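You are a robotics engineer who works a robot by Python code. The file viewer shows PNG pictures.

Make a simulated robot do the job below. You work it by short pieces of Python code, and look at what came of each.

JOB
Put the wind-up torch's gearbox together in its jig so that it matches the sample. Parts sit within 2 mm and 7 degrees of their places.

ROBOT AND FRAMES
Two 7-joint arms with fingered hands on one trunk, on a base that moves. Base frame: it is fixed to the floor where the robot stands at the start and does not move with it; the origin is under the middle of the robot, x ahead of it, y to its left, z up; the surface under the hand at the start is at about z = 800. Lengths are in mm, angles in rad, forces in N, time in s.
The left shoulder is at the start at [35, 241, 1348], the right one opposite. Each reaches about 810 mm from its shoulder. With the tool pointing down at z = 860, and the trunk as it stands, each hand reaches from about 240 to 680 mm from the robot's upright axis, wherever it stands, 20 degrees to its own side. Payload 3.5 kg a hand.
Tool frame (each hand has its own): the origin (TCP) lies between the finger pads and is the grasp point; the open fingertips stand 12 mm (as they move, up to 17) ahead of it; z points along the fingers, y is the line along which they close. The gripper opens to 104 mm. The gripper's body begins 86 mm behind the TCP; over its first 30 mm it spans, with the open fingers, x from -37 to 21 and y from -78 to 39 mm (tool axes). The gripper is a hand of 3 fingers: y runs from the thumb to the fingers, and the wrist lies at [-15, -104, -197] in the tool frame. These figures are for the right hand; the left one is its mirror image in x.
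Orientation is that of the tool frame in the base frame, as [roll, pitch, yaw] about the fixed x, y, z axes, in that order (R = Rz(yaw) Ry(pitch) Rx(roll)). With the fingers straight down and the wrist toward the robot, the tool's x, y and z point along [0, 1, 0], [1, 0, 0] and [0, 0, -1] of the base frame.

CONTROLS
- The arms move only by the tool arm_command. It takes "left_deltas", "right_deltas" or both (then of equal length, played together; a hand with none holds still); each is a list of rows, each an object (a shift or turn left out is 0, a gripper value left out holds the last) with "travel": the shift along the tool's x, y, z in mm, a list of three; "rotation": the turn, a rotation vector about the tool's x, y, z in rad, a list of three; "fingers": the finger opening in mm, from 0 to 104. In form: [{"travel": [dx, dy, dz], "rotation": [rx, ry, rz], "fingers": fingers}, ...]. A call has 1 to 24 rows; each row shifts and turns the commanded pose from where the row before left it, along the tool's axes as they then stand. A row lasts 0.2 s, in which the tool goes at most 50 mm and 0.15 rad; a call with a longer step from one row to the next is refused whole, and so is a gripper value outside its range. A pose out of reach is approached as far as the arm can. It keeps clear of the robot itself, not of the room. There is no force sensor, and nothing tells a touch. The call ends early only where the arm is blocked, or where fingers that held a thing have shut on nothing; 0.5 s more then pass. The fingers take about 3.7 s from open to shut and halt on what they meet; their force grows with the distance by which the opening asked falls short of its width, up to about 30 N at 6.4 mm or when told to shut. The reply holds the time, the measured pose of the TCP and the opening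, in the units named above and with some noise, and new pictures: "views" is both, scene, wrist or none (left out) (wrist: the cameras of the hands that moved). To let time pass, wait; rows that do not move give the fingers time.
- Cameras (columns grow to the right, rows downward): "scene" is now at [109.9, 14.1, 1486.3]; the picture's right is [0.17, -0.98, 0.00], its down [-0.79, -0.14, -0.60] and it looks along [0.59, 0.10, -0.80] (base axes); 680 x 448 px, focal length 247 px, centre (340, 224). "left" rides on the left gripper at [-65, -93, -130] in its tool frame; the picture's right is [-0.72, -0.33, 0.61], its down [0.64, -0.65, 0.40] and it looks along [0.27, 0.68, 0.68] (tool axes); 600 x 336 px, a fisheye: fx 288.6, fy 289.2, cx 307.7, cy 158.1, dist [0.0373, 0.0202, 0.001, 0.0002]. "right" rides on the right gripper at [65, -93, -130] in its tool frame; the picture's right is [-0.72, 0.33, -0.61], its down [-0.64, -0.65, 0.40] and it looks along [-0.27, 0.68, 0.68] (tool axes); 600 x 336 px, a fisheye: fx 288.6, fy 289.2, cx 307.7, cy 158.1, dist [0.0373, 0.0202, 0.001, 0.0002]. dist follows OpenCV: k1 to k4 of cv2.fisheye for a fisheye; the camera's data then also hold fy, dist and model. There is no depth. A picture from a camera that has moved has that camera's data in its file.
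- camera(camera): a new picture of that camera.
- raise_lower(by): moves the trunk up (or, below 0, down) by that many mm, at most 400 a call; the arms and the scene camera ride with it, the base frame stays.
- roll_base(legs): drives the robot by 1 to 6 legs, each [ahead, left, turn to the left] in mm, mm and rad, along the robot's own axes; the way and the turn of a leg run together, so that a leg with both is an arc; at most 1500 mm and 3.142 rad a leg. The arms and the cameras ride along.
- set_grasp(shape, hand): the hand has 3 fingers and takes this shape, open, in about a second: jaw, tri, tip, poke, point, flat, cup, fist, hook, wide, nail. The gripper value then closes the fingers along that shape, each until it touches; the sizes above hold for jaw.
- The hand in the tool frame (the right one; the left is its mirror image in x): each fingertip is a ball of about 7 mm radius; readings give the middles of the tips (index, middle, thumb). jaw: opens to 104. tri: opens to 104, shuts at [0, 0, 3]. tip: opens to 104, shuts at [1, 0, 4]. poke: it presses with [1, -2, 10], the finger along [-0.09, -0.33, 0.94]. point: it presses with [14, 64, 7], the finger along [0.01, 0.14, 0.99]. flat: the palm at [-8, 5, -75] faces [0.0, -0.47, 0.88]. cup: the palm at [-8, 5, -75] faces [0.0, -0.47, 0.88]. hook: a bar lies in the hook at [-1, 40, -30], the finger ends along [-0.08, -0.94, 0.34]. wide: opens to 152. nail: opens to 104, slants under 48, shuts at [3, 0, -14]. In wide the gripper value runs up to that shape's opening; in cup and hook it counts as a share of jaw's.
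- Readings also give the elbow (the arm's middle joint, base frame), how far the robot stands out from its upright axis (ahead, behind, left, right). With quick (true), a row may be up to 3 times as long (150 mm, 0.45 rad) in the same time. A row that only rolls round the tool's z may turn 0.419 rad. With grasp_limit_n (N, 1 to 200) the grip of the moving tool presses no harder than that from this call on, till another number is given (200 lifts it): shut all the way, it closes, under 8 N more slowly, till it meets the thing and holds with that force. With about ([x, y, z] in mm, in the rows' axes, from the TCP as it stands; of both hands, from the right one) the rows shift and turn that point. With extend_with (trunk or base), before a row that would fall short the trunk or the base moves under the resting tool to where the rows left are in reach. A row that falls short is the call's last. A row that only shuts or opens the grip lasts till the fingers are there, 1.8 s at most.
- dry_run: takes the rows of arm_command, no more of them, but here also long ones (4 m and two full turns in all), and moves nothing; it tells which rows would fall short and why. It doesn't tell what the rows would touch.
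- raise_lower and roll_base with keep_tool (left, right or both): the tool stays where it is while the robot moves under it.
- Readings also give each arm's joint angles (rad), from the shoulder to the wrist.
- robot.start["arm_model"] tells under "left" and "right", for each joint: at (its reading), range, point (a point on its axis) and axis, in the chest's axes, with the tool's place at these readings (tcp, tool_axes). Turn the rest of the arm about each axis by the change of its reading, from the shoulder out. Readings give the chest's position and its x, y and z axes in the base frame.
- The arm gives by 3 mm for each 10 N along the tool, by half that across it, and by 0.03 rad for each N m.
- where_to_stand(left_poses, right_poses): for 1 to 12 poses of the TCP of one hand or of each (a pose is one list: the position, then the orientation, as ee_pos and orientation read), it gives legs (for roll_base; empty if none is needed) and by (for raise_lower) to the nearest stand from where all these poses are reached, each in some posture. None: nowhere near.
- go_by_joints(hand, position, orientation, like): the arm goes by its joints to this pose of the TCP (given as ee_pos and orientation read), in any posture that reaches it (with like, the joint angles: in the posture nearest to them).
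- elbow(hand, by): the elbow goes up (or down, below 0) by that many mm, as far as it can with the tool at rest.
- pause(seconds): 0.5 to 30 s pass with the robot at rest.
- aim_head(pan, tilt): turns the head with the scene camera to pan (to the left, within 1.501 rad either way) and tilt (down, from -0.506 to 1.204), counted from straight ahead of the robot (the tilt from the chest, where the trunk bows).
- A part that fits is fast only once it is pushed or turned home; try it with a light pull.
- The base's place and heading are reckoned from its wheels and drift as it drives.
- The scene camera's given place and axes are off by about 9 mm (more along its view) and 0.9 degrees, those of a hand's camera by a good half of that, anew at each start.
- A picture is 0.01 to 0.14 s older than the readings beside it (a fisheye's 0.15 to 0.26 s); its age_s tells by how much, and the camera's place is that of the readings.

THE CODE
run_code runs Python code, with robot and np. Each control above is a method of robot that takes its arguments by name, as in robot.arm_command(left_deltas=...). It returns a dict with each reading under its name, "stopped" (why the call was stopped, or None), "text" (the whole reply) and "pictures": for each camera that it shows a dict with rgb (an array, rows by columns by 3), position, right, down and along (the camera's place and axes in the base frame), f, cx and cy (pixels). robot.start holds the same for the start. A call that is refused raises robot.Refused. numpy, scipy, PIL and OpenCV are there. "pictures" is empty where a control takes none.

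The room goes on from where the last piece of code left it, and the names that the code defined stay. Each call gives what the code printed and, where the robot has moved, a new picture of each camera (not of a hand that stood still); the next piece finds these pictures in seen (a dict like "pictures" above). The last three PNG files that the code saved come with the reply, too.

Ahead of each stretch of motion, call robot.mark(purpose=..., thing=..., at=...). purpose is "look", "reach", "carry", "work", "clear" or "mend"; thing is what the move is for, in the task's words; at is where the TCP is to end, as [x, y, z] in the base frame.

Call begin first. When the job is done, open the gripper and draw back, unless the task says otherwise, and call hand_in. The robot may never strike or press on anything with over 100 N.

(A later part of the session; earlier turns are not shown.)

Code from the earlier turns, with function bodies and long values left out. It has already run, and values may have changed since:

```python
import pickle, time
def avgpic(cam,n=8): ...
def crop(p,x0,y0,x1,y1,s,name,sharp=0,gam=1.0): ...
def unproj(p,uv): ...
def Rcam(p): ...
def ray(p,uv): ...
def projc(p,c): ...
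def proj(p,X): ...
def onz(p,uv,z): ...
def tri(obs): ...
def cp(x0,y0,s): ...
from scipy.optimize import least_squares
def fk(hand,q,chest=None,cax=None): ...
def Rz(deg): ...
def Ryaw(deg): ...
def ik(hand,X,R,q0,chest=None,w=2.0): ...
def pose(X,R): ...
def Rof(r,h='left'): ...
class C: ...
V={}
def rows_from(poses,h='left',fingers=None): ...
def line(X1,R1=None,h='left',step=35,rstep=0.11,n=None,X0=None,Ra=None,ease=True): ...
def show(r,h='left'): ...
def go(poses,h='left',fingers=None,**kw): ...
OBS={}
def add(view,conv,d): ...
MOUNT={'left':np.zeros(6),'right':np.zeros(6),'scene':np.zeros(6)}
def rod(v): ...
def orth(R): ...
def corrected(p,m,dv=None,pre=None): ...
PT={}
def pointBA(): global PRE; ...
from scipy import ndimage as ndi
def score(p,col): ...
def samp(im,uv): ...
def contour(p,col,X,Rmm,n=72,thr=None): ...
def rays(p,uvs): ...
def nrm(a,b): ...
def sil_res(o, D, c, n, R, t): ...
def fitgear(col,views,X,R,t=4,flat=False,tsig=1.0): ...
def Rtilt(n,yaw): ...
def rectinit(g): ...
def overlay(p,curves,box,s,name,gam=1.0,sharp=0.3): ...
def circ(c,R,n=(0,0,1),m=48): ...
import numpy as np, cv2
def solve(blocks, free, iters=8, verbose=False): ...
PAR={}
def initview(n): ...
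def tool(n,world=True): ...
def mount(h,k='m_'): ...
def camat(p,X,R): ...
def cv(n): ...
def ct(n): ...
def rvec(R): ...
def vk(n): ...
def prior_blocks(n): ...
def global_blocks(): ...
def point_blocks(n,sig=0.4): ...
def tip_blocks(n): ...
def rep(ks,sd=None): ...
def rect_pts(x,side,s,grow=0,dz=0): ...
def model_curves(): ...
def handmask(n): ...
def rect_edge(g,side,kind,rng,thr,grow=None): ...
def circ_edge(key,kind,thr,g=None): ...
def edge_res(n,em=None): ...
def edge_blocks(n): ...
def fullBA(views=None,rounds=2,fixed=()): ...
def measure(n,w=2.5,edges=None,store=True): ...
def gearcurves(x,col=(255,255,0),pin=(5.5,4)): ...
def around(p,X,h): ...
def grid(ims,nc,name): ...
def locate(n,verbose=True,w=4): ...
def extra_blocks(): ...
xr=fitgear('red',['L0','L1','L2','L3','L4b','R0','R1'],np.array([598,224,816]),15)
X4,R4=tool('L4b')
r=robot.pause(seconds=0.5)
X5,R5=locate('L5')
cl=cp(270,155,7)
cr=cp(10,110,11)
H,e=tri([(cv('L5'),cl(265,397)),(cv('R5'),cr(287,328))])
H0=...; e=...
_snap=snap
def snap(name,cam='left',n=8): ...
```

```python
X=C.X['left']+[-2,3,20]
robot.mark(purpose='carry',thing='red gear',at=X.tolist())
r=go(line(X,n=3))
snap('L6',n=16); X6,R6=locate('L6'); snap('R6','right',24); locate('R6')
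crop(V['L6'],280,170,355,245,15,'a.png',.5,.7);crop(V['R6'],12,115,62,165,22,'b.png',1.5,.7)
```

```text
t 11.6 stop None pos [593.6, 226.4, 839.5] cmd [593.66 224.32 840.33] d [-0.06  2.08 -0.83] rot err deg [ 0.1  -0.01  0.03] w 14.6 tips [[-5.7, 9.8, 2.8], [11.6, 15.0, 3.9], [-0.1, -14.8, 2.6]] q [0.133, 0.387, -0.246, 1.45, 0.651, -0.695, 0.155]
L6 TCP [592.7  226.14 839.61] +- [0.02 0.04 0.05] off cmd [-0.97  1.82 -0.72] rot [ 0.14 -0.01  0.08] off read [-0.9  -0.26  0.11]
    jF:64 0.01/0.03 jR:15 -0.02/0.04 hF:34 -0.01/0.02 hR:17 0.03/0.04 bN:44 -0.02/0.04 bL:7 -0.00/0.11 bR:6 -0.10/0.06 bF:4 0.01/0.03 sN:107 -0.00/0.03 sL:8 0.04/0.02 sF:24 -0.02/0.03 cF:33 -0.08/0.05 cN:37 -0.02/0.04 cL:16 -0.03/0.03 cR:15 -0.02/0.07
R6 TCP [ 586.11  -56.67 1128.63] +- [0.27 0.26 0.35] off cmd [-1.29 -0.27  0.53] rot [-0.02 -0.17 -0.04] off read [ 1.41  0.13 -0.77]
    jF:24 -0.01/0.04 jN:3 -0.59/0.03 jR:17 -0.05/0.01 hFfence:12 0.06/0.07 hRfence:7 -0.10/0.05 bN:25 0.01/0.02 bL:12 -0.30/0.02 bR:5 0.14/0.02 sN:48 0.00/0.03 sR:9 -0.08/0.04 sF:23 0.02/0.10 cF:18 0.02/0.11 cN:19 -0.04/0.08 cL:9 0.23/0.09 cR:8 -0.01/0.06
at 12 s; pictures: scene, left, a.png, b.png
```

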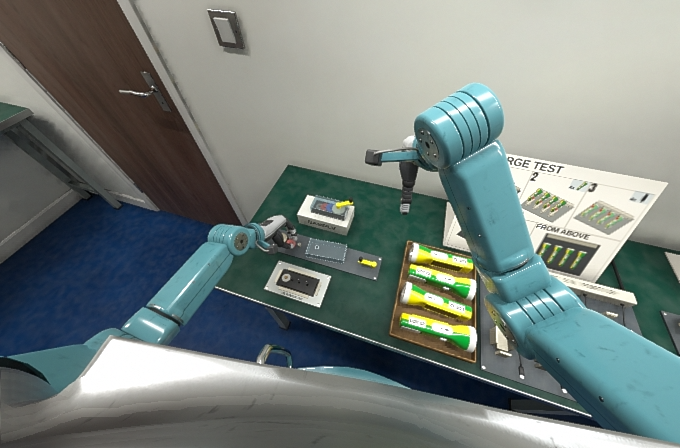

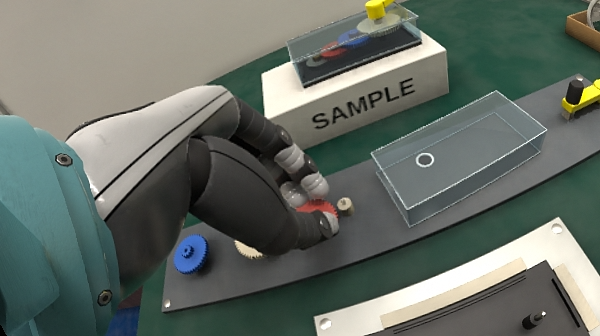

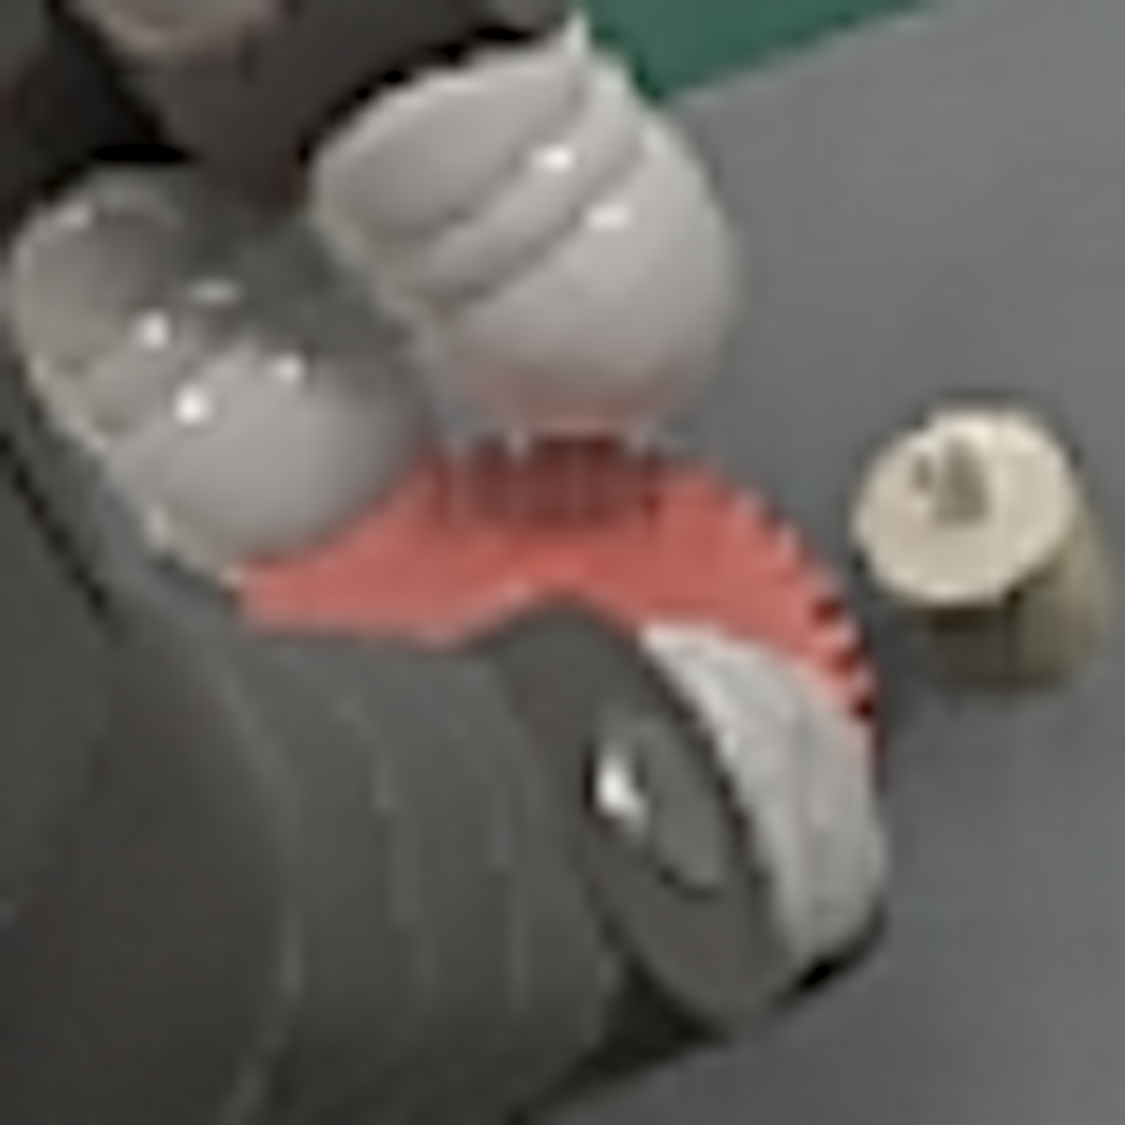

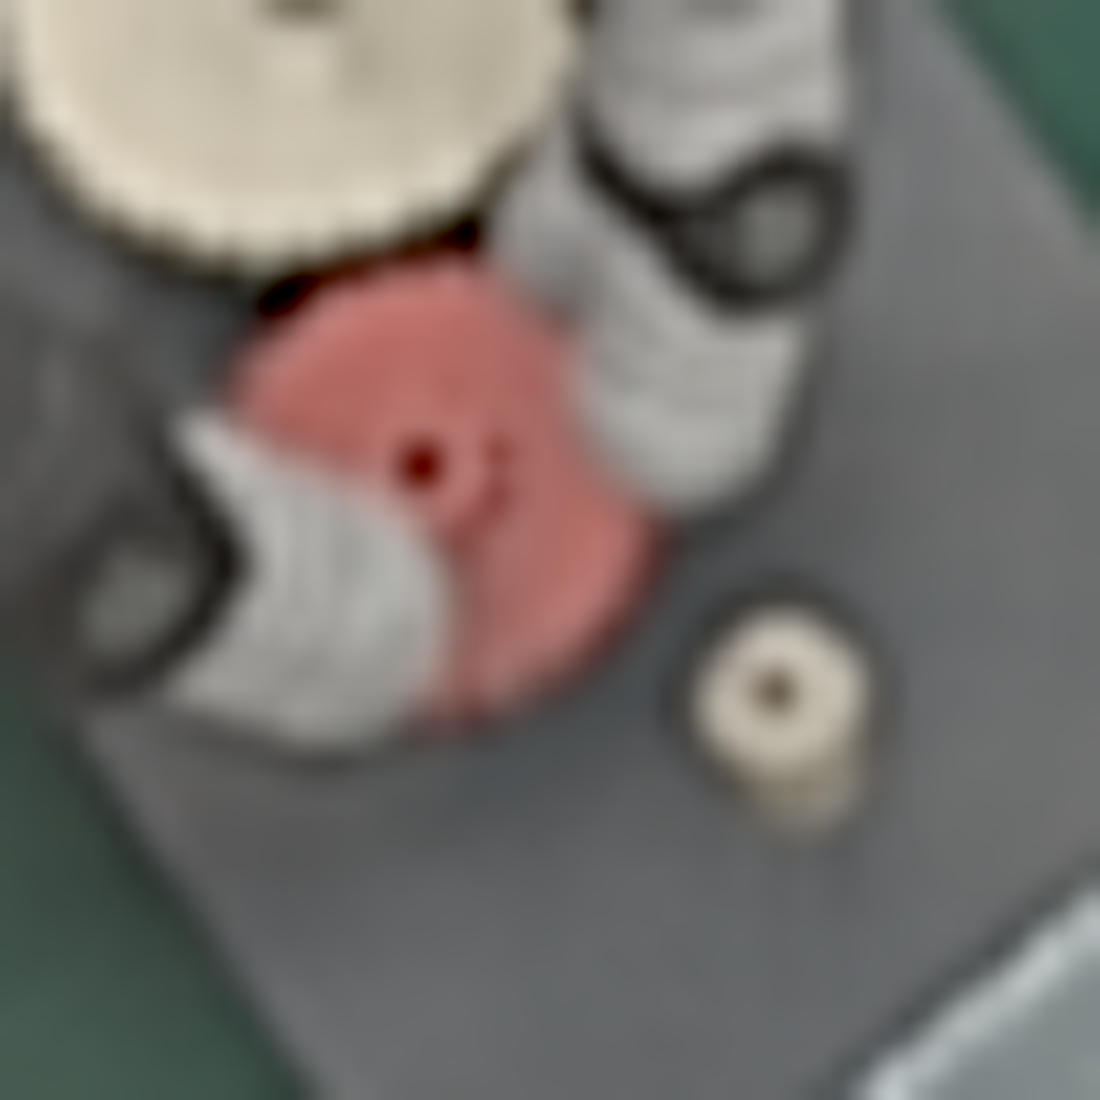

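```python
r=robot.pause(seconds=1.0); C.last=r; show(r)
snap('L7',n=16); X7,R7=locate('L7',0); snap('R7','right',24); locate('R7',0); snap('S7','scene',3)
grid([crop(V['L6'],280,170,355,245,8,None,.5,.7),crop(V['L7'],280,170,355,245,8,None,.5,.7),crop(V['R7'],12,115,62,165,12,None,1.5,.7),crop(V['S7'],275,225,305,255,20,None,0,.8)],2,'a.png')
```

```text
t 12.6 stop None pos [593.7, 226.6, 840.0] cmd [593.66 224.32 840.33] d [ 0.04  2.28 -0.33] rot err deg [ 0.1  -0.01  0.03] w 15.3 tips [[-5.7, 9.8, 2.8], [11.6, 15.0, 3.9], [0.1, -15.3, 1.9]] q [0.133, 0.387, -0.244, 1.452, 0.651, -0.696, 0.157]
at 13 s; pictures: scene, a.png
```

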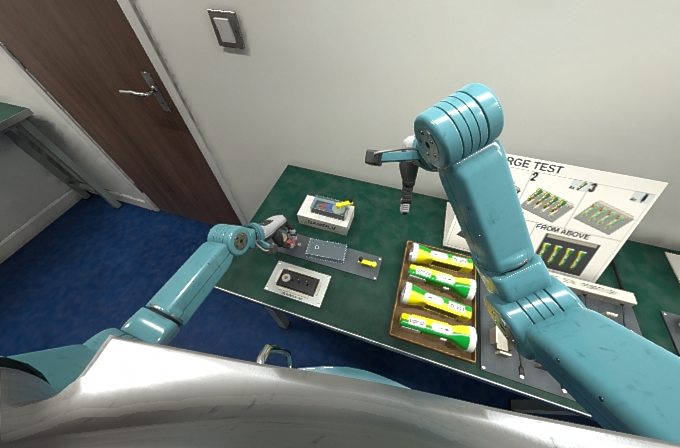

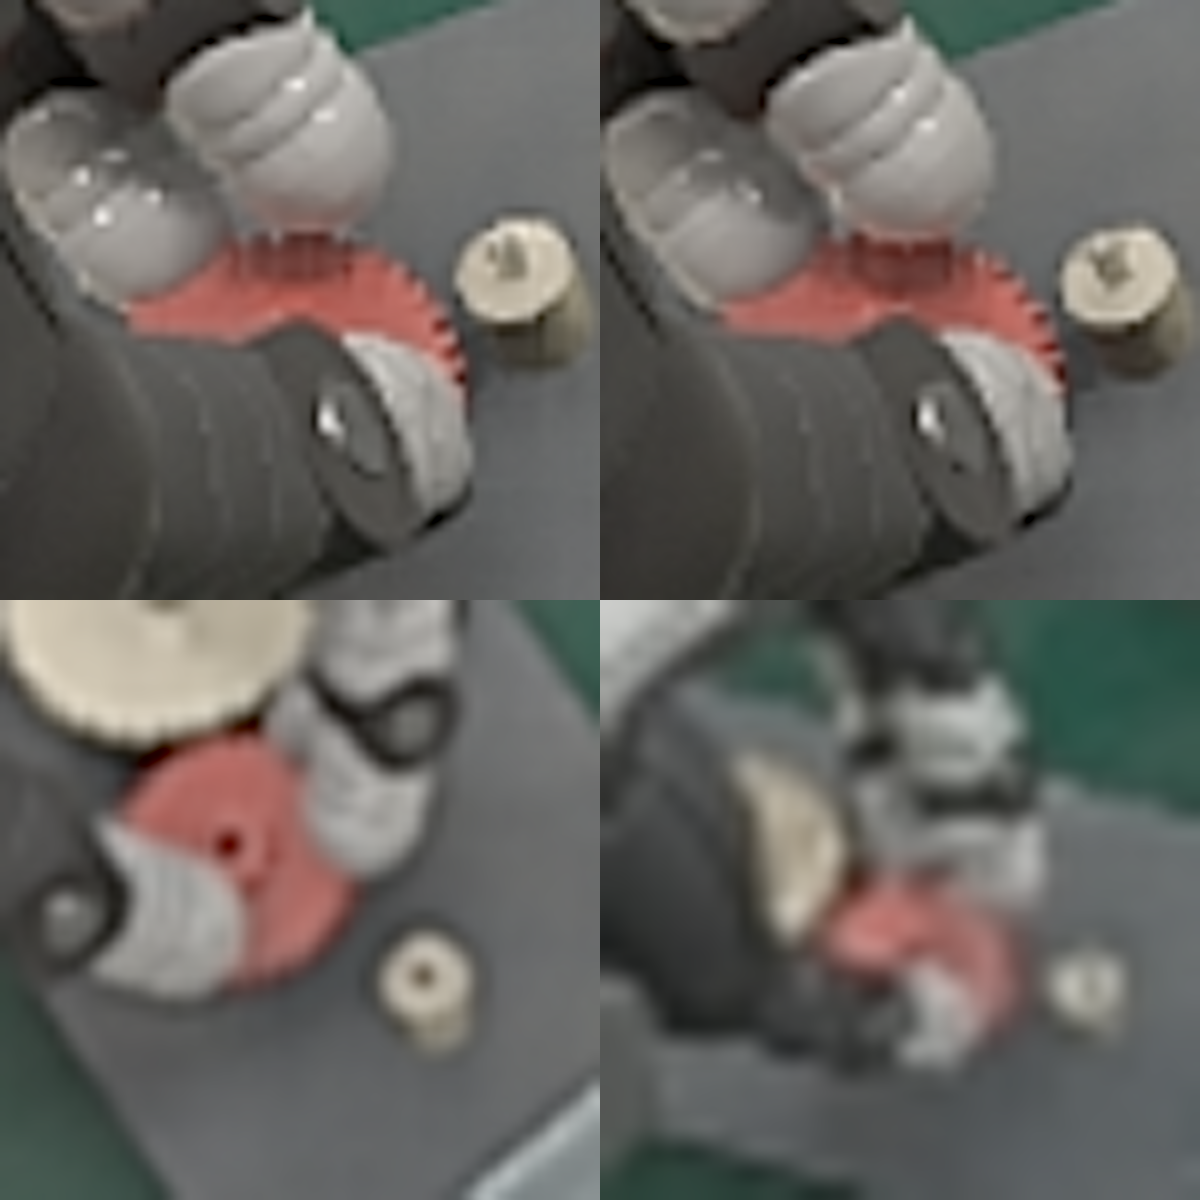

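```python
def unproj_v(p,U):
    if p.get('model')!='fisheye':
        d=np.stack([(U[...,0]-p['cx'])/p['f'],(U[...,1]-p['cy'])/p['f'],np.ones(U.shape[:-1])],-1); return d/np.linalg.norm(d,axis=-1,keepdims=True)
    x=(U[...,0]-p['cx'])/p['f'];y=(U[...,1]-p['cy'])/p['fy'];td=np.maximum(np.hypot(x,y),1e-9);th=td.copy();k=p['dist']
    for i in range(8): th-=(th*(1+k[0]*th**2+k[1]*th**4+k[2]*th**6+k[3]*th**8)-td)/(1+3*k[0]*th**2+5*k[1]*th**4+7*k[2]*th**6+9*k[3]*th**8)
    s=np.sin(th)/td; return np.stack([x*s,y*s,np.cos(th)],-1)
class GV:
    def __init__(s,p,X,R,col,excl=(),ss=3,wt=1):
        s.p=p;c=proj(p,X);h=int(1.25*R*p['f']*(1.25 if p['cam']=='right' else 1.05)/np.linalg.norm(X-p['position'])+5);s.box=b=around(p,X,h);s.ss=ss
        u=(np.arange(b[0]*ss,b[2]*ss)+.5)/ss-.5;v=(np.arange(b[1]*ss,b[3]*ss)+.5)/ss-.5
        s.D=unproj_v(p,np.stack(np.meshgrid(u,v),-1))@Rcam(p).T; s.o=p['position']; s.px=np.linalg.norm(X-s.o)/p['f']
        s.im=p['rgbf'][b[1]:b[3],b[0]:b[2]].astype(float); m=np.ones(p['rgb'].shape[:2],np.uint8)
        for e in excl: cv2.fillPoly(m,[np.round(np.array(e)*16).astype(np.int32)],0,8,4)
        s.m=m[b[1]:b[3],b[0]:b[2]]>0; s.col=col; s.wt=wt
        s.sig={'left':.45,'right':.9,'scene':.4}[p['cam']]
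    def layers(s,x,G):
        n=nrm(x[3],x[4])*G.get('sgn',1); a=np.cross([0,1,0],n);a/=np.linalg.norm(a);b=np.cross(n,a);M=np.array([a,b,n])
        o=M@(s.o-x[:3]);D=s.D@M.T;gx=D[...,0]/D[...,2];gy=D[...,1]/D[...,2];w=s.px/s.ss*1.2
        def cov(h,N,ph):
            px=o[0]+(h-o[2])*gx;py=o[1]+(h-o[2])*gy;r=np.hypot(px,py)
            if N==0: return np.clip((G['rh']-r)/w+.5,0,1)
            if N==4:
                c_,s_=np.cos(ph),np.sin(ph); return np.clip((G['sq']-np.maximum(abs(px*c_+py*s_),abs(py*c_-px*s_)))/w+.5,0,1)
            th=np.abs(((np.arctan2(py,px)-ph)*N/(2*np.pi)+.5)%1-.5)*2*np.pi/N*r; Rp=N*.4
            half=G['tw']-(r-Rp)*G['tp']
            return np.clip(np.maximum(Rp-G['root']-r,np.minimum(Rp+G['tip']-r,half-th))/w+.5,0,1)
        hp=G['hp'];Np=G.get('Np',12)
        hole=cov(hp,0,0) if Np!=4 else 0*gx;pt=cov(hp,Np,x[6]);ps=np.max([cov(h,Np,x[6]) for h in np.linspace(0,hp,9 if Np!=4 else 24)],0)
        wt=np.maximum(cov(0,G['N'],x[5]),ps);ws=np.maximum(np.max([cov(-h,G['N'],x[5]) for h in np.linspace(0,G['t'],8)],0),wt)
        Ls=[hole,pt-hole+wt-ps,ps-pt+ws-wt,1-ws]
        return np.stack([cv2.resize(cv2.GaussianBlur(l,(0,0),s.sig*s.ss),s.im.shape[1::-1],interpolation=cv2.INTER_AREA) for l in Ls],-1)
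    def res(s,x,G,ret=False):
        Ls=s.layers(x,G); im=s.im
        ch={'red':im[...,0]-im[...,1],'blue':im[...,2]-im[...,1],'cream':im[...,0]-im[...,2]}[s.col]
        Lc=cv2.GaussianBlur(Ls,(0,0),.5)
        A=Lc[s.m];co=np.linalg.lstsq(A,ch[s.m],rcond=None)[0];r1=(A@co-ch[s.m])
        lum=im@[.3,.59,.11]
        if not hasattr(s,'bg'): s.setbg(Ls)
        A=Ls[s.m][:,:3];y=(lum-Ls[...,3]*s.bg)[s.m];c2=np.linalg.lstsq(A,y,rcond=None)[0];r2=(A@c2-y)
        if ret: return Lc@co,ch,Ls[...,:3]@c2+Ls[...,3]*s.bg,lum
        return np.r_[r1,r2]/8*s.wt
    def setbg(s,Ls):
        lum=s.im@[.3,.59,.11];bad=ndi.binary_dilation(Ls[...,3]<.97,iterations=1)|~s.m
        i=ndi.distance_transform_edt(bad,return_distances=False,return_indices=True); s.bg=lum[i[0],i[1]]
def gfit(gvs,x,G,free=(),prior=None,phase=True,name=None,fixx=()):
    x=np.array(x,float);G=dict(G)
    def cost(x): return sum(np.log1p(g.res(x,G)**2).sum() for g in gvs)
    ii=[i for i in range(7) if i not in fixx]
    for rnd in range(3):
        for g in gvs: g.setbg(g.layers(x,G))
        if phase and rnd<2:
            for i,N in((5,G['N']),(6,G.get('Np',12))):
                cs=[]
                for ph in np.arange(8)/8*2*np.pi/N: y=x.copy();y[i]=ph;cs.append((cost(y),ph))
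                x[i]=min(cs)[1]
        def f(z):
            y=x.copy();y[ii]=z[:len(ii)];H=dict(G);H.update(zip(free,z[len(ii):]))
            return np.concatenate([g.res(y,H) for g in gvs]+([prior(y)] if prior else []))
        z0=np.r_[x[ii],[G[k] for k in free]];sc=np.r_[np.array([1,1,1,.06,.06,.05,.1])[ii],np.ones(len(free))]
        def jac(z):
            f0=f(z);return np.array([(f(z+np.eye(len(z))[i]*sc[i]*.02)-f0)/(sc[i]*.02) for i in range(len(z))]).T
        s=least_squares(f,z0,jac=jac,x_scale=sc,loss='soft_l1',max_nfev=12);x[ii]=s.x[:len(ii)];G.update(zip(free,s.x[len(ii):]))
    sd=np.sqrt(np.diag(np.linalg.pinv(s.jac.T@s.jac)))
    print('c',x[:3],'n',np.round(np.degrees(np.arctan(x[3:5])),1),'ph',np.degrees(x[5:7]),{k:round(float(G[k]),2) for k in free},'sd',sd,'cost',round(s.cost,1))
    if name:
        ims=[]
        for g in gvs:
            a,b,c,d=g.res(x,G,True)
            for m_,k in((b,1.6),(a,1.6),(d,1.2),(c,1.2)): ims.append(cv2.resize((np.clip(m_*k,0,255)*(.4+.6*g.m)).astype(np.uint8),(330,330),interpolation=cv2.INTER_CUBIC))
        grid(ims,4,name)
    return x,G
GR=dict(N=36,t=4,hp=4.5,rh=1.7,tw=.55,tp=.2,root=1.0,tip=.8)
def poly(conv,pts): return [conv(*a) for a in pts]
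c3=cp(253,157,9); c4=cp(260,145,5)
X=xr[:3]
gv=[GV(cv('L3'),X,15.2,'red',[poly(c3,[(560,640),(680,635),(790,660),(850,720),(880,830),(780,940),(560,940)])]),
    GV(cv('L4b'),X,15.2,'red',[poly(c4,[(100,385),(200,395),(280,412),(320,400),(400,405),(440,470),(440,560),(100,560)])]),
    GV(cv('L2'),X,15.2,'red'),GV(cv('L1'),X,15.2,'red'),GV(cv('R3'),X,15.2,'red')]
t0=time.time()
xr0,GR=gfit(gv,np.r_[xr[:5],0,0],GR,free=('t','hp','rh','tip','root','tw'),name='a.png'); print(time.time()-t0)
```

```text
c [596.7  224.42 815.72] n [-3.6 24.2] ph [ 5.37 26.74] {'t': 3.98, 'hp': 4.44, 'rh': 1.51, 'tip': 0.63, 'root': 0.49, 'tw': 0.61} sd [0.05 0.01 0.07 0.   0.   0.   0.01 0.05 0.04 0.04 0.02 0.04 0.02] cost 2923.5
20.693671226501465
at 13 s; pictures: a.png
```

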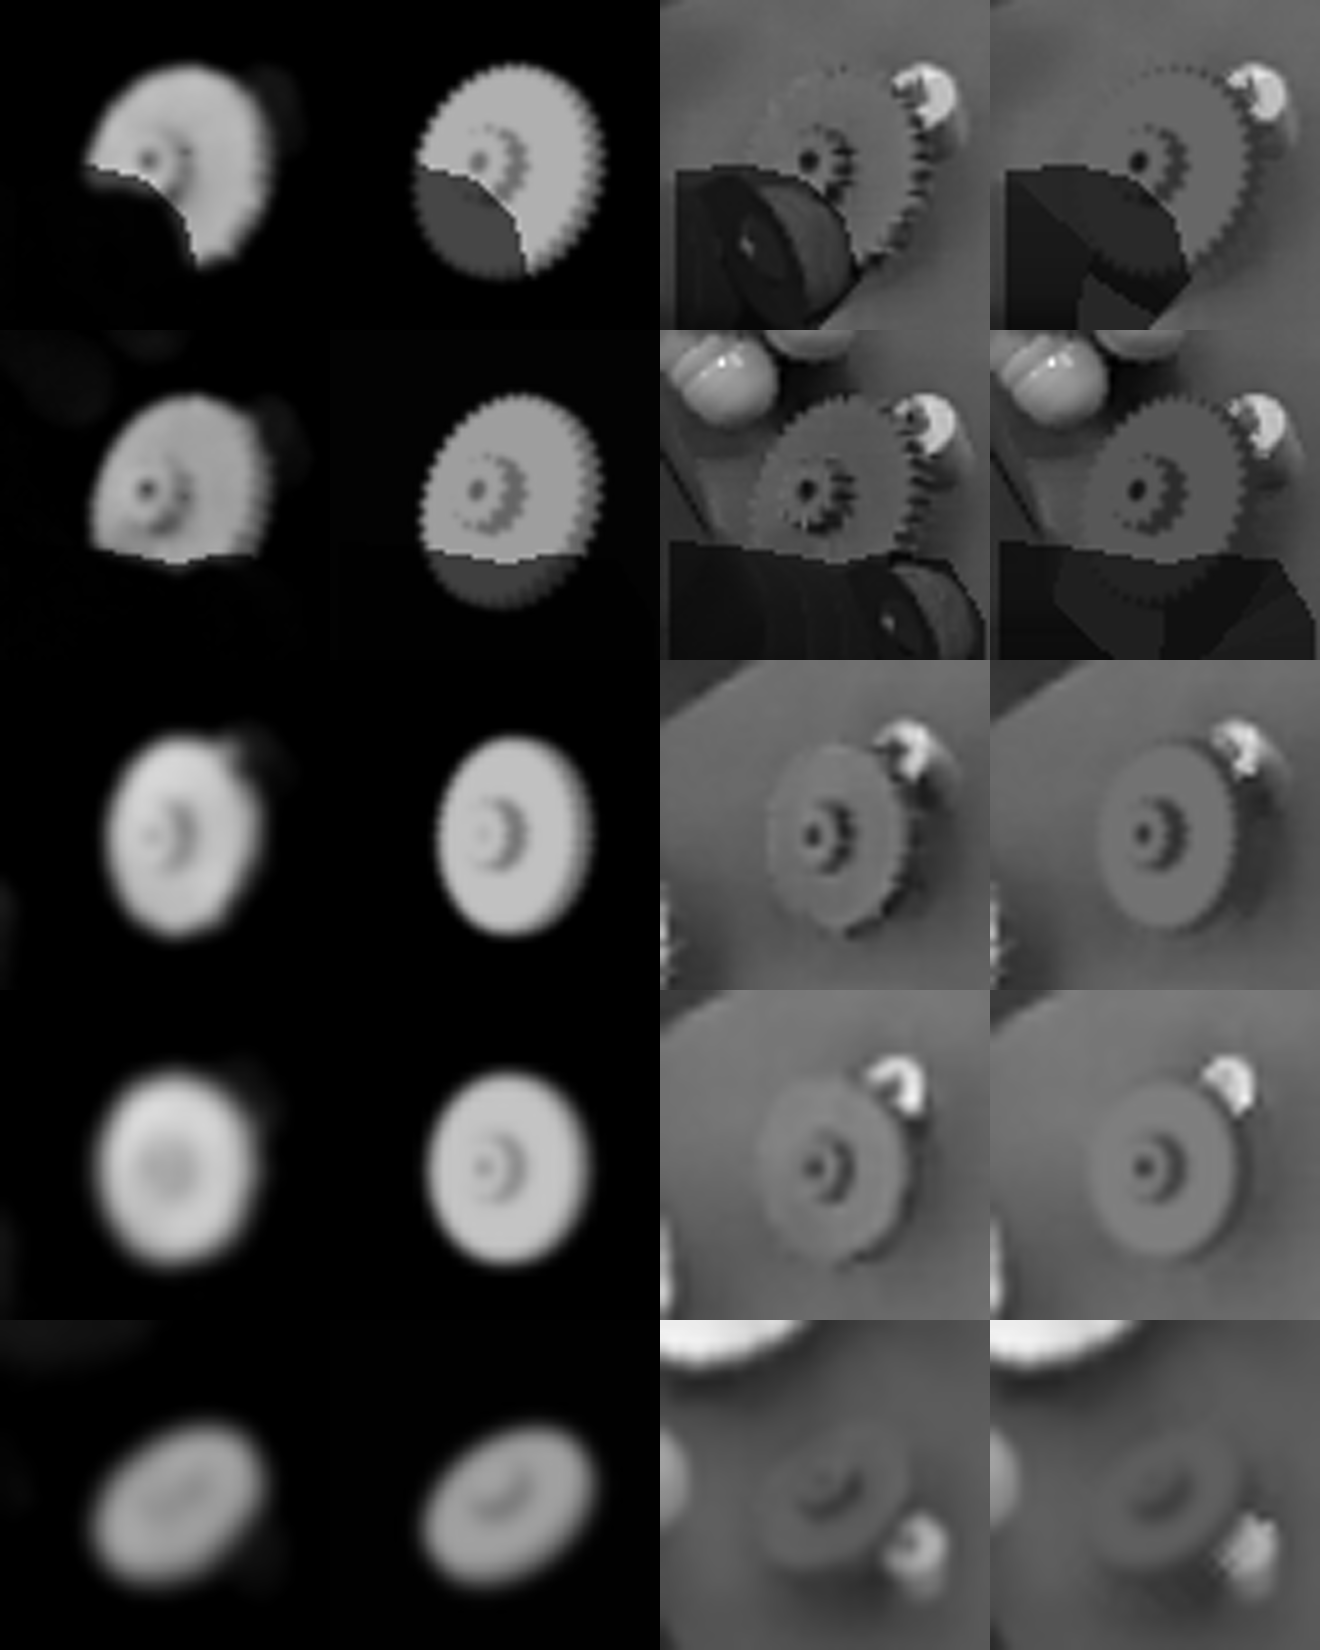

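```python
def layers(s,x,G):
    n=nrm(x[3],x[4])*G.get('sgn',1); a=np.cross([0,1,0],n);a/=np.linalg.norm(a);b=np.cross(n,a);M=np.array([a,b,n])
    o=M@(s.o-x[:3]);D=s.D@M.T;gx=(D[...,0]/D[...,2]).astype(np.float32);gy=(D[...,1]/D[...,2]).astype(np.float32);w=np.float32(s.px/s.ss*1.2);o=[float(v) for v in o]
    def cov(h,N,ph,Rp=None):
        h=float(h);ph=float(ph);px=o[0]+(h-o[2])*gx;py=o[1]+(h-o[2])*gy;r=np.hypot(px,py)
        if N==0: return np.clip((G['rh']-r)/w+.5,0,1)
        if N==4:
            c_,s_=np.cos(ph),np.sin(ph); return np.clip((G['sq']-np.maximum(abs(px*c_+py*s_),abs(py*c_-px*s_)))/w+.5,0,1)
        th=np.abs(((np.arctan2(py,px)-ph)*N/(2*np.pi)+.5)%1-.5)*2*np.pi/N*r
        half=G['tw']-(r-Rp)*G['tp']
        return np.clip(np.maximum(Rp-G['root']-r,np.minimum(Rp+G['tip']-r,half-th))/w+.5,0,1)
    hp=G['hp'];Np=G.get('Np',12)
    hole=cov(hp,0,0) if Np!=4 else 0*gx;pt=cov(hp,Np,x[6],G['Rq']);ps=np.max([cov(h,Np,x[6],G['Rq']) for h in np.linspace(0,hp,9 if Np!=4 else 24)],0)
    wt=np.maximum(cov(0,G['N'],x[5],G['Rp']),ps);ws=np.maximum(np.max([cov(-h,G['N'],x[5],G['Rp']) for h in np.linspace(0,G['t'],8)],0),wt)
    Ls=[hole,pt-hole+wt-ps,ps-pt+ws-wt,1-ws]
    return np.stack([cv2.resize(cv2.GaussianBlur(l.astype(np.float32),(0,0),s.sig*s.ss),s.im.shape[1::-1],interpolation=cv2.INTER_AREA) for l in Ls],-1).astype(float)
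def res(s,x,G,ret=False):
    Ls=s.layers(x,G); im=s.im
    ch={'red':im[...,0]-im[...,1],'blue':im[...,2]-im[...,1],'cream':im[...,0]-im[...,2]}[s.col]
    Lc=cv2.GaussianBlur(Ls,(0,0),.9)
    A=Lc[s.m];co=np.linalg.lstsq(A,ch[s.m],rcond=None)[0];r1=(A@co-ch[s.m])
    lum=im@[.3,.59,.11]
    if not hasattr(s,'bg'): s.setbg(Ls)
    A=Ls[s.m][:,:3];y=(lum-Ls[...,3]*s.bg)[s.m];c2=np.linalg.lstsq(A,y,rcond=None)[0];r2=(A@c2-y)
    if ret: return Lc@co,ch,Ls[...,:3]@c2+Ls[...,3]*s.bg,lum
    return np.r_[r1,r2]/8*s.wt
GV.layers=layers;GV.res=res
GR.update(Rp=14.4,Rq=4.8,tip=.8,root=.8,t=4,hp=4.5)
for N in range(32,42):
    cs=[]
    for ph in np.arange(8)/8*2*np.pi/N:
        y=xr0.copy();y[5]=ph;cs.append(sum(np.log1p(g.res(y,dict(GR,N=N))**2).sum() for g in gv[:2]))
    print(N,round(min(cs)),end='; ')
for N in range(9,14):
    cs=[]
    for ph in np.arange(8)/8*2*np.pi/N:
        y=xr0.copy();y[6]=ph;cs.append(sum(np.log1p(g.res(y,dict(GR,Np=N))**2).sum() for g in gv[:2]))
    print(N,round(min(cs)),end='; ')
```

```text
32 2533; 33 2489; 34 2438; 35 2423; 36 2325; 37 2404; 38 2397; 39 2419; 40 2446; 41 2457; 9 2439; 10 2416; 11 2366; 12 2320; 13 2331;
at 13 s; pictures: none, as the robot has not moved
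```

```python
xr0,GR=gfit(gv,xr0,GR,free=('t','hp','rh','Rp','Rq','tw'))
cl=cp(280,170,15);cr=cp(12,115,22)
exL=[poly(cl,[(0,600),(240,600),(440,610),(560,570),(640,600),(720,600),(820,650),(880,740),(915,860),(900,1125),(0,1125)]),
     poly(cl,[(0,100),(330,100),(450,400),(420,490),(330,580),(230,610),(0,610)]),poly(cl,[(300,0),(760,0),(760,330),(680,420),(600,445),(500,440),(300,300)]),poly(cl,[(430,430),(680,430),(680,550),(430,550)])]
exR=[poly(cr,[(0,300),(200,380),(300,430),(400,480),(470,560),(475,660),(400,780),(0,780)]),poly(cr,[(470,150),(470,290),(540,370),(560,450),(650,540),(760,540),(900,300),(900,0),(600,0)]),poly(cr,[(0,0),(600,0),(500,220),(300,300),(0,300)])]
Xi=np.array([589,227,829.])
g7=[GV(cv('L7'),Xi,15.2,'red',exL),GV(cv('R7'),Xi,15.2,'red',exR)]
for n0 in [(-.45,.05),(-.3,-.2)]:
    Xi=tri([(cv('L7'),cl(545,805)),(cv('R7'),cr(440,490))])[0]
    x7,_=gfit(g7,np.r_[Xi,n0,0,0],GR,name='a.png')
    print('in tool',R7.T@(x7[:3]-X7),R7.T@nrm(*x7[3:5]))
```

```text
c [596.66 224.37 815.75] n [-3.7 24.4] ph [ 5.46 26.58] {'t': 3.85, 'hp': 4.54, 'rh': 1.49, 'Rp': 14.08, 'Rq': 4.5, 'tw': 0.89} sd [0.05 0.02 0.08 0.   0.   0.   0.01 0.05 0.04 0.04 0.02 0.04 0.02] cost 2496.6
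c [590.33 229.6  833.37] n [ -4.2 -18.6] ph [ 5.07 10.05] {} sd [0.14 0.1  0.25 0.02 0.02 0.01 0.04] cost 330.3
in tool [ 5.66 -2.91  5.39] [-0.63  0.   -0.78]
c [590.32 229.61 833.4 ] n [ -4.  -18.6] ph [5.02 9.86] {} sd [0.14 0.09 0.24 0.02 0.02 0.01 0.06] cost 330.3
in tool [ 5.66 -2.91  5.36] [-0.63  0.   -0.78]
at 13 s; pictures: a.png
```

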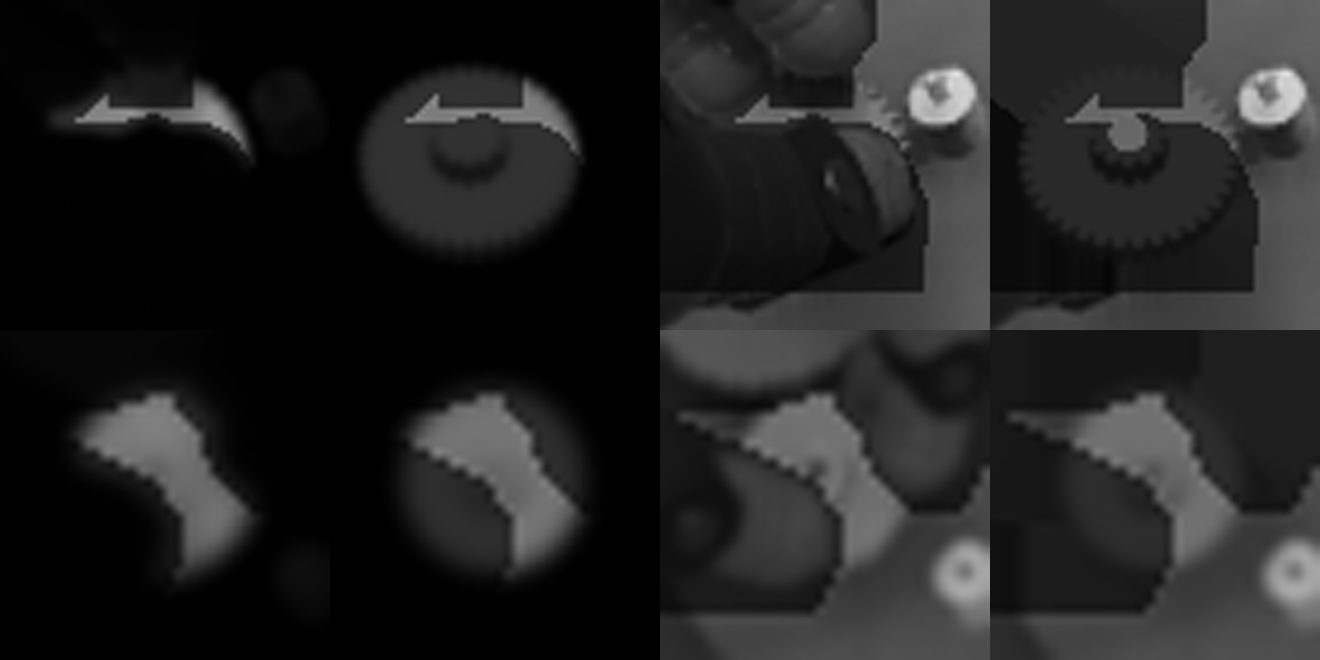

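```python
# scene camera pose from known points
def scene_pose(n):
    return corrected(V[n],MOUNT['scene'])
ps=scene_pose('S7')
for uv in [(445,245),(634,305),(406,241),(388,337),(478,255)]: print(uv,onz(ps,uv,806))
def lookpose(Cc,T,px,roll,h='right'):
    p=V['R7'] if h=='right' else V['L7']; dc=unproj(p,px); d=np.array(T,float)-Cc; d/=np.linalg.norm(d)
    def fr(a,dn): r_=np.cross(dn,a);r_/=np.linalg.norm(r_);return np.array([r_,np.cross(a,r_),a]).T
    Rc=rod(d*np.radians(roll))@fr(d,[0,0,-1])@fr(dc,[0,1,0]).T
    o,Rm=mount(h);R=Rc@Rm.T;return np.array(Cc)-R@o,R
ch=np.array(r['chest position'])
for Cc in [(460,-30,935),(440,-40,940)]:
  for roll in (-10,-25,-40):
    X,R=lookpose(np.array(Cc,float),(478,180,822),(105,150),roll)
    q,e=ik('right',X,R,np.array(r['right_joint angles']),ch)
    P=fk('right',q,ch)[2]
    print(Cc,roll,'TCP',X,'z',R[:,2],'y',R[:,1],'turn',np.degrees(np.linalg.norm(rvec(R@C.R['right'].T))).round(),'\n    tips',X+R@[0,66,5],X+R@[0,-66,5],'wrist',P[5],'elbow',P[3],'q',q,round(e,1))
```

```text
(445, 245) [ 674.48 -245.93  806.  ]
(634, 305) [ 560.52 -731.49  806.  ]
(406, 241) [ 670.41 -124.6   806.  ]
(388, 337) [375.77 -81.02 806.  ]
(478, 255) [ 653.58 -342.52  806.  ]
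(460, -30, 935) -10 TCP [579.56  67.99 854.54] z [ 0.08  0.59 -0.8 ] y [0.62 0.6  0.51] turn 61.0 
    tips [620.75 110.62 883.97] [539.21  31.25 817.07] wrist [ 510.02 -119.15  955.51] elbow [ 261.8  -165.06 1076.25] q [ 0.33 -0.26  0.02  0.92  1.14 -0.87 -1.4 ] 0.2
(460, -30, 935) -25 TCP [582.13  81.69 880.4 ] z [ 0.19  0.59 -0.78] y [0.41 0.68 0.61] turn 72.0 
    tips [610.09 129.27 916.93] [556.12  40.01 836.04] wrist [ 514.4  -112.12  969.28] elbow [ 260.62 -157.87 1077.9 ] q [ 0.33 -0.28  0.02  0.97  1.17 -0.95 -1.64] 0.2
(460, -30, 935) -40 TCP [577.06  95.73 905.7 ] z [ 0.3   0.61 -0.74] y [0.17 0.73 0.67] turn 83.0 
    tips [590.01 146.63 945.98] [567.07  50.91 858.03] wrist [ 514.65 -104.52  983.44] elbow [ 255.55 -152.41 1077.65] q [ 0.31 -0.3   0.01  1.04  1.19 -1.04 -1.86] 0.2
(440, -40, 940) -10 TCP [567.57  47.88 860.17] z [ 0.14  0.59 -0.8 ] y [0.67 0.54 0.51] turn 58.0 
    tips [612.23  86.67 889.88] [524.28  14.95 822.47] wrist [ 482.13 -133.2   959.84] elbow [ 319.06 -308.75 1104.4 ] q [ 0.62  0.32 -1.33  1.13  0.1   0.16  0.93] 0.1
(440, -40, 940) -25 TCP [571.28  61.16 886.12] z [ 0.25  0.58 -0.78] y [0.46 0.64 0.62] turn 68.0 
    tips [603.16 105.97 922.95] [541.85  22.12 841.5 ] wrist [ 487.09 -126.65  973.67] elbow [ 321.3  -309.1  1106.05] q [ 0.63  0.32 -1.3   1.17 -0.01  0.21  0.8 ] 0.1
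(440, -40, 940) -40 TCP [567.4   75.44 911.5 ] z [ 0.35  0.58 -0.73] y [0.23 0.7  0.67] turn 79.0 
    tips [584.61 124.81 952.09] [553.67  31.91 863.57] wrist [ 488.07 -119.2   988.02] elbow [ 222.17 -160.94 1064.53] q [ 0.19 -0.27 -0.04  1.23  1.2  -0.99 -1.77] 0.2
at 13 s; pictures: none, as the robot has not moved
```

```python
for Cc in [(450,-40,945)]:
  for px in [(110,225),(115,250)]:
   for roll in (10,0,-15):
    X,R=lookpose(np.array(Cc,float),(478,180,822),px,roll)
    q=np.array(r['right_joint angles'])
    for Xa,Ra in line(X,R,'right',n=6): q,e=ik('right',Xa,Ra,q,ch)
    P=fk('right',q,ch)[2]
    print(Cc,px,roll,'TCP',X,'turn',np.degrees(np.linalg.norm(rvec(R@C.R['right'].T))).round(),'\n    tips',X+R@[0,66,5],X+R@[0,-66,5],'wrist',P[5],'elbow',P[3],'q',q,round(e,1))
    print('    ',robot.dry_run(right_deltas=rows_from(line(X,R,'right'),'right'))['text'][:200].replace('\n',' | '))
    p=camat(V['R7'],X,R); print('    blue',proj(p,[621,337,820]),'cream',proj(p,[610,273,820]),'red now',proj(p,[590,229,833]),'jig',proj(p,[PT['jNR'],PT['jNL'],PT['jFR']]).ravel())
```

```text
(450, -40, 945) (110, 225) 10 TCP [564.88  55.99 855.77] turn 59.0 
    tips [620.75  81.86 880.06] [509.15  37.77 825.05] wrist [ 481.69 -138.08  929.58] elbow [ 248.62 -218.71 1061.78] q [ 0.28 -0.04 -0.36  0.94  1.69 -0.64 -1.14] 0.1
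     every row is in reach | right fingertips at the last pose, as now bent (base frame): [[609.0, 80.0, 882.0], [619.0, 72.0, 871.0], [514.0, 37.0, 830.0]]
    blue [182.04 147.09] cream [196.06 160.64] red now [198.3  164.12] jig [ 64.53 334.9   66.65 209.11 207.07 286.23]
(450, -40, 945) (110, 225) 0 TCP [568.72  64.33 871.57] turn 63.0 
    tips [617.93  95.2  903.29] [519.99  41.01 833.32] wrist [ 491.69 -135.2   937.  ] elbow [ 255.5  -214.13 1064.6 ] q [ 0.3  -0.06 -0.33  0.93  1.72 -0.71 -1.32] 0.1
     every row is in reach | right fingertips at the last pose, as now bent (base frame): [[606.0, 93.0, 904.0], [619.0, 86.0, 895.0], [524.0, 41.0, 839.0]]
    blue [193.39 160.63] cream [205.17 176.15] red now [206.87 179.92] jig [ 44.9  324.96  70.07 201.58 196.66 302.2 ]
(450, -40, 945) (110, 225) -15 TCP [568.59  77.69 895.44] turn 72.0 
    tips [605.19 115.1  935.97] [533.01  47.75 848.34] wrist [ 503.76 -129.14  950.57] elbow [ 264.08 -213.2  1067.99] q [ 0.33 -0.06 -0.36  0.95  1.76 -0.8  -1.54] 0.1
     every row is in reach | right fingertips at the last pose, as now bent (base frame): [[594.0, 112.0, 934.0], [609.0, 106.0, 928.0], [535.0, 49.0, 855.0]]
    blue [206.25 183.74] cream [214.26 201.5 ] red now [215.08 205.56] jig [ 19.34 303.08  77.48 191.88 176.07 322.7 ]
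(450, -40, 945) (115, 250) 10 TCP [566.47  62.11 865.14] turn 63.0 
    tips [622.07  85.78 892.16] [511.14  46.58 832.3 ] wrist [ 481.59 -136.72  922.45] elbow [ 249.7  -204.44 1063.65] q [ 0.28 -0.1  -0.25  0.89  1.73 -0.73 -1.24] 0.1
     every row is in reach | right fingertips at the last pose, as now bent (base frame): [[611.0, 84.0, 894.0], [621.0, 77.0, 883.0], [516.0, 46.0, 837.0]]
    blue [184.58 169.99] cream [199.1  183.04] red now [201.48 186.43] jig [ 71.68 361.82  71.   235.04 214.99 308.57]
(450, -40, 945) (115, 250) 0 TCP [568.37  70.69 880.91] turn 67.0 
    tips [617.08  99.38 915.34] [520.13  50.05 840.56] wrist [ 492.55 -133.94  929.92] elbow [ 258.65 -203.04 1067.08] q [ 0.31 -0.1  -0.25  0.87  1.76 -0.8  -1.4 ] 0.1
     every row is in reach | right fingertips at the last pose, as now bent (base frame): [[606.0, 97.0, 916.0], [618.0, 90.0, 906.0], [524.0, 50.0, 847.0]]
    blue [196.44 183.12] cream [208.83 198.2 ] red now [210.68 201.91] jig [ 51.49 352.13  74.26 227.44 205.04 325.05]
(450, -40, 945) (115, 250) -15 TCP [565.36  84.09 904.19] turn 75.0 
    tips [601.13 119.3  947.34] [530.4   56.83 855.04] wrist [ 506.04 -127.89  943.75] elbow [ 353.1  -277.22 1124.34] q [ 0.78  0.21 -1.61  0.88  0.5   0.64  0.78] 0.1
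     every row is in reach | right fingertips at the last pose, as now bent (base frame): [[590.0, 116.0, 945.0], [605.0, 111.0, 939.0], [533.0, 57.0, 862.0]]
    blue [210.2  205.75] cream [218.95 223.23] red now [219.94 227.26] jig [ 25.15 330.4   81.43 217.58 184.84 346.47]
at 13 s; pictures: scene
```

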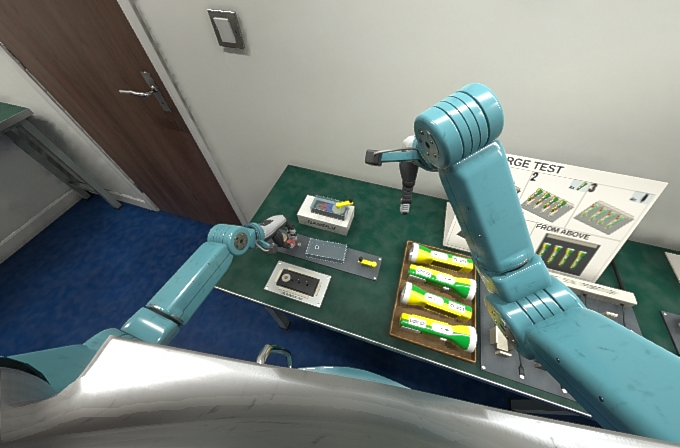

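```python
def go2(pl,pr,fl=None,fr=None,**kw):
    r=robot.arm_command(left_deltas=rows_from(pl,'left',fl),right_deltas=rows_from(pr,'right',fr),**kw)
    for h,p in(('left',pl),('right',pr)): C.X[h],C.R[h]=p[-1][0].copy(),p[-1][1].copy(); show(r,h)
    C.last=r
    if r['stopped']: print(r['text'])
    return r
def level(R,nt):
    n=R@nt; ax=np.cross(n,[0,0,1]); s=np.linalg.norm(ax); return rod(ax/s*np.arcsin(s))@R
gt=R7.T@(x7[:3]-X7); nt=R7.T@nrm(*x7[3:5])
XR,RR=lookpose(np.array([445,-50,975.]),(478,180,822),(115,200),-10); print(XR,XR+RR@[0,-66,5],XR+RR@[0,66,5])
Rp=level(C.R['left'],nt); Xp=np.array([481.5,199,848])-Rp@gt-PAR['cmdoff'][:3]
pl=line(Xp,Rp,n=14)
pl=[(X+[0,0,8*np.sin(np.pi*(i+1)/14)],R) for i,(X,R) in enumerate(pl)]
pr=line(XR,RR,'right',n=14)
print(robot.dry_run(left_deltas=rows_from(pl),right_deltas=rows_from(pr,'right'))['text'])
robot.mark(purpose='carry',thing='red gear',at=Xp.tolist())
r=go2(pl,pr,None,60)
snap('L8',n=12); X8,R8=locate('L8'); snap('R8','right',24); locate('R8')
crop(V['R8'],20,110,240,336,5,'a.png',1,.8);crop(V['L8'],270,160,390,280,9,'b.png',.5,.7)
```

```text
[563.78  51.91 898.35] [522.37  17.89 859.51] [605.93  92.32 929.52]
every row is in reach
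left fingertips at the last pose, as now bent (base frame): [[494.0, 191.0, 857.0], [499.0, 204.0, 846.0], [469.0, 196.0, 854.0]]
right fingertips at the last pose, as now bent (base frame): [[595.0, 89.0, 929.0], [609.0, 81.0, 923.0], [525.0, 19.0, 866.0]]
t 16.0 stop None pos [482.8, 197.7, 856.7] cmd [485.01 196.17 855.74] d [-2.21  1.53  0.96] rot err deg [-0.07  0.31 -0.03] w 13.4 tips [[-6.3, 9.0, 3.8], [11.6, 15.0, 3.9], [-0.4, -15.6, 3.8]] q [-0.199, 0.508, -0.183, 1.705, 1.086, -0.62, 0.089]
t 16.0 stop None pos [563.2, 51.6, 899.3] cmd [563.78  51.91 898.35] d [-0.58 -0.31  0.95] rot err deg [ 0.02  0.01 -0.07] w 59.6 tips [[5.4, 36.2, 4.2], [-11.6, 37.4, 4.4], [-0.3, -38.4, 2.6]] q [0.935, 0.384, -1.801, 1.241, 1.079, 0.314, 0.353]
L8 TCP [484.14 198.35 856.46] +- [0.03 0.05 0.07] off cmd [-0.87  2.18  0.71] rot [-0.09  0.25  0.08] off read [ 1.34  0.65 -0.24]
    jF:19 -0.23/0.09 jN:56 0.00/0.05 jL:17 0.01/0.08 jR:25 -0.04/0.03 hF:8 -0.04/0.06 hR:11 0.00/0.04 hNfence:21 -0.02/0.05 bN:34 0.04/0.05 bL:7 0.02/0.05 bR:4 -0.17/0.01 bF:3 -0.13/0.00 sN:44 -0.15/0.08 sR:5 -0.14/0.12 sF:10 -0.08/0.11 cF:22 0.26/0.22 cN:27 -0.02/0.12 cL:9 -0.14/0.03 cR:6 0.21/0.02
R8 TCP [564.72  51.08 898.89] +- [0.12 0.17 0.15] off cmd [ 0.94 -0.84  0.54] rot [ 0.12 -0.   -0.09] off read [ 1.52 -0.52 -0.41]
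    jF:27 -0.15/0.06 jN:29 -0.28/0.02 jL:10 -0.26/0.06 jR:32 0.02/0.08 hF:12 0.36/0.08 hN:13 1.01/0.02 hL:3 -0.19/0.18 hRfence:12 -0.21/0.08 bN:16 0.06/0.07 bL:4 -0.69/0.07 sN:49 -0.12/0.05 sL:4 0.36/0.03 sF:10 0.10/0.19 cF:13 -0.05/0.11 cN:23 0.11/0.08 cL:5 0.11/0.08 dyn:13 -0.08/0.33
at 16 s; pictures: scene, right, left, a.png, b.png
```

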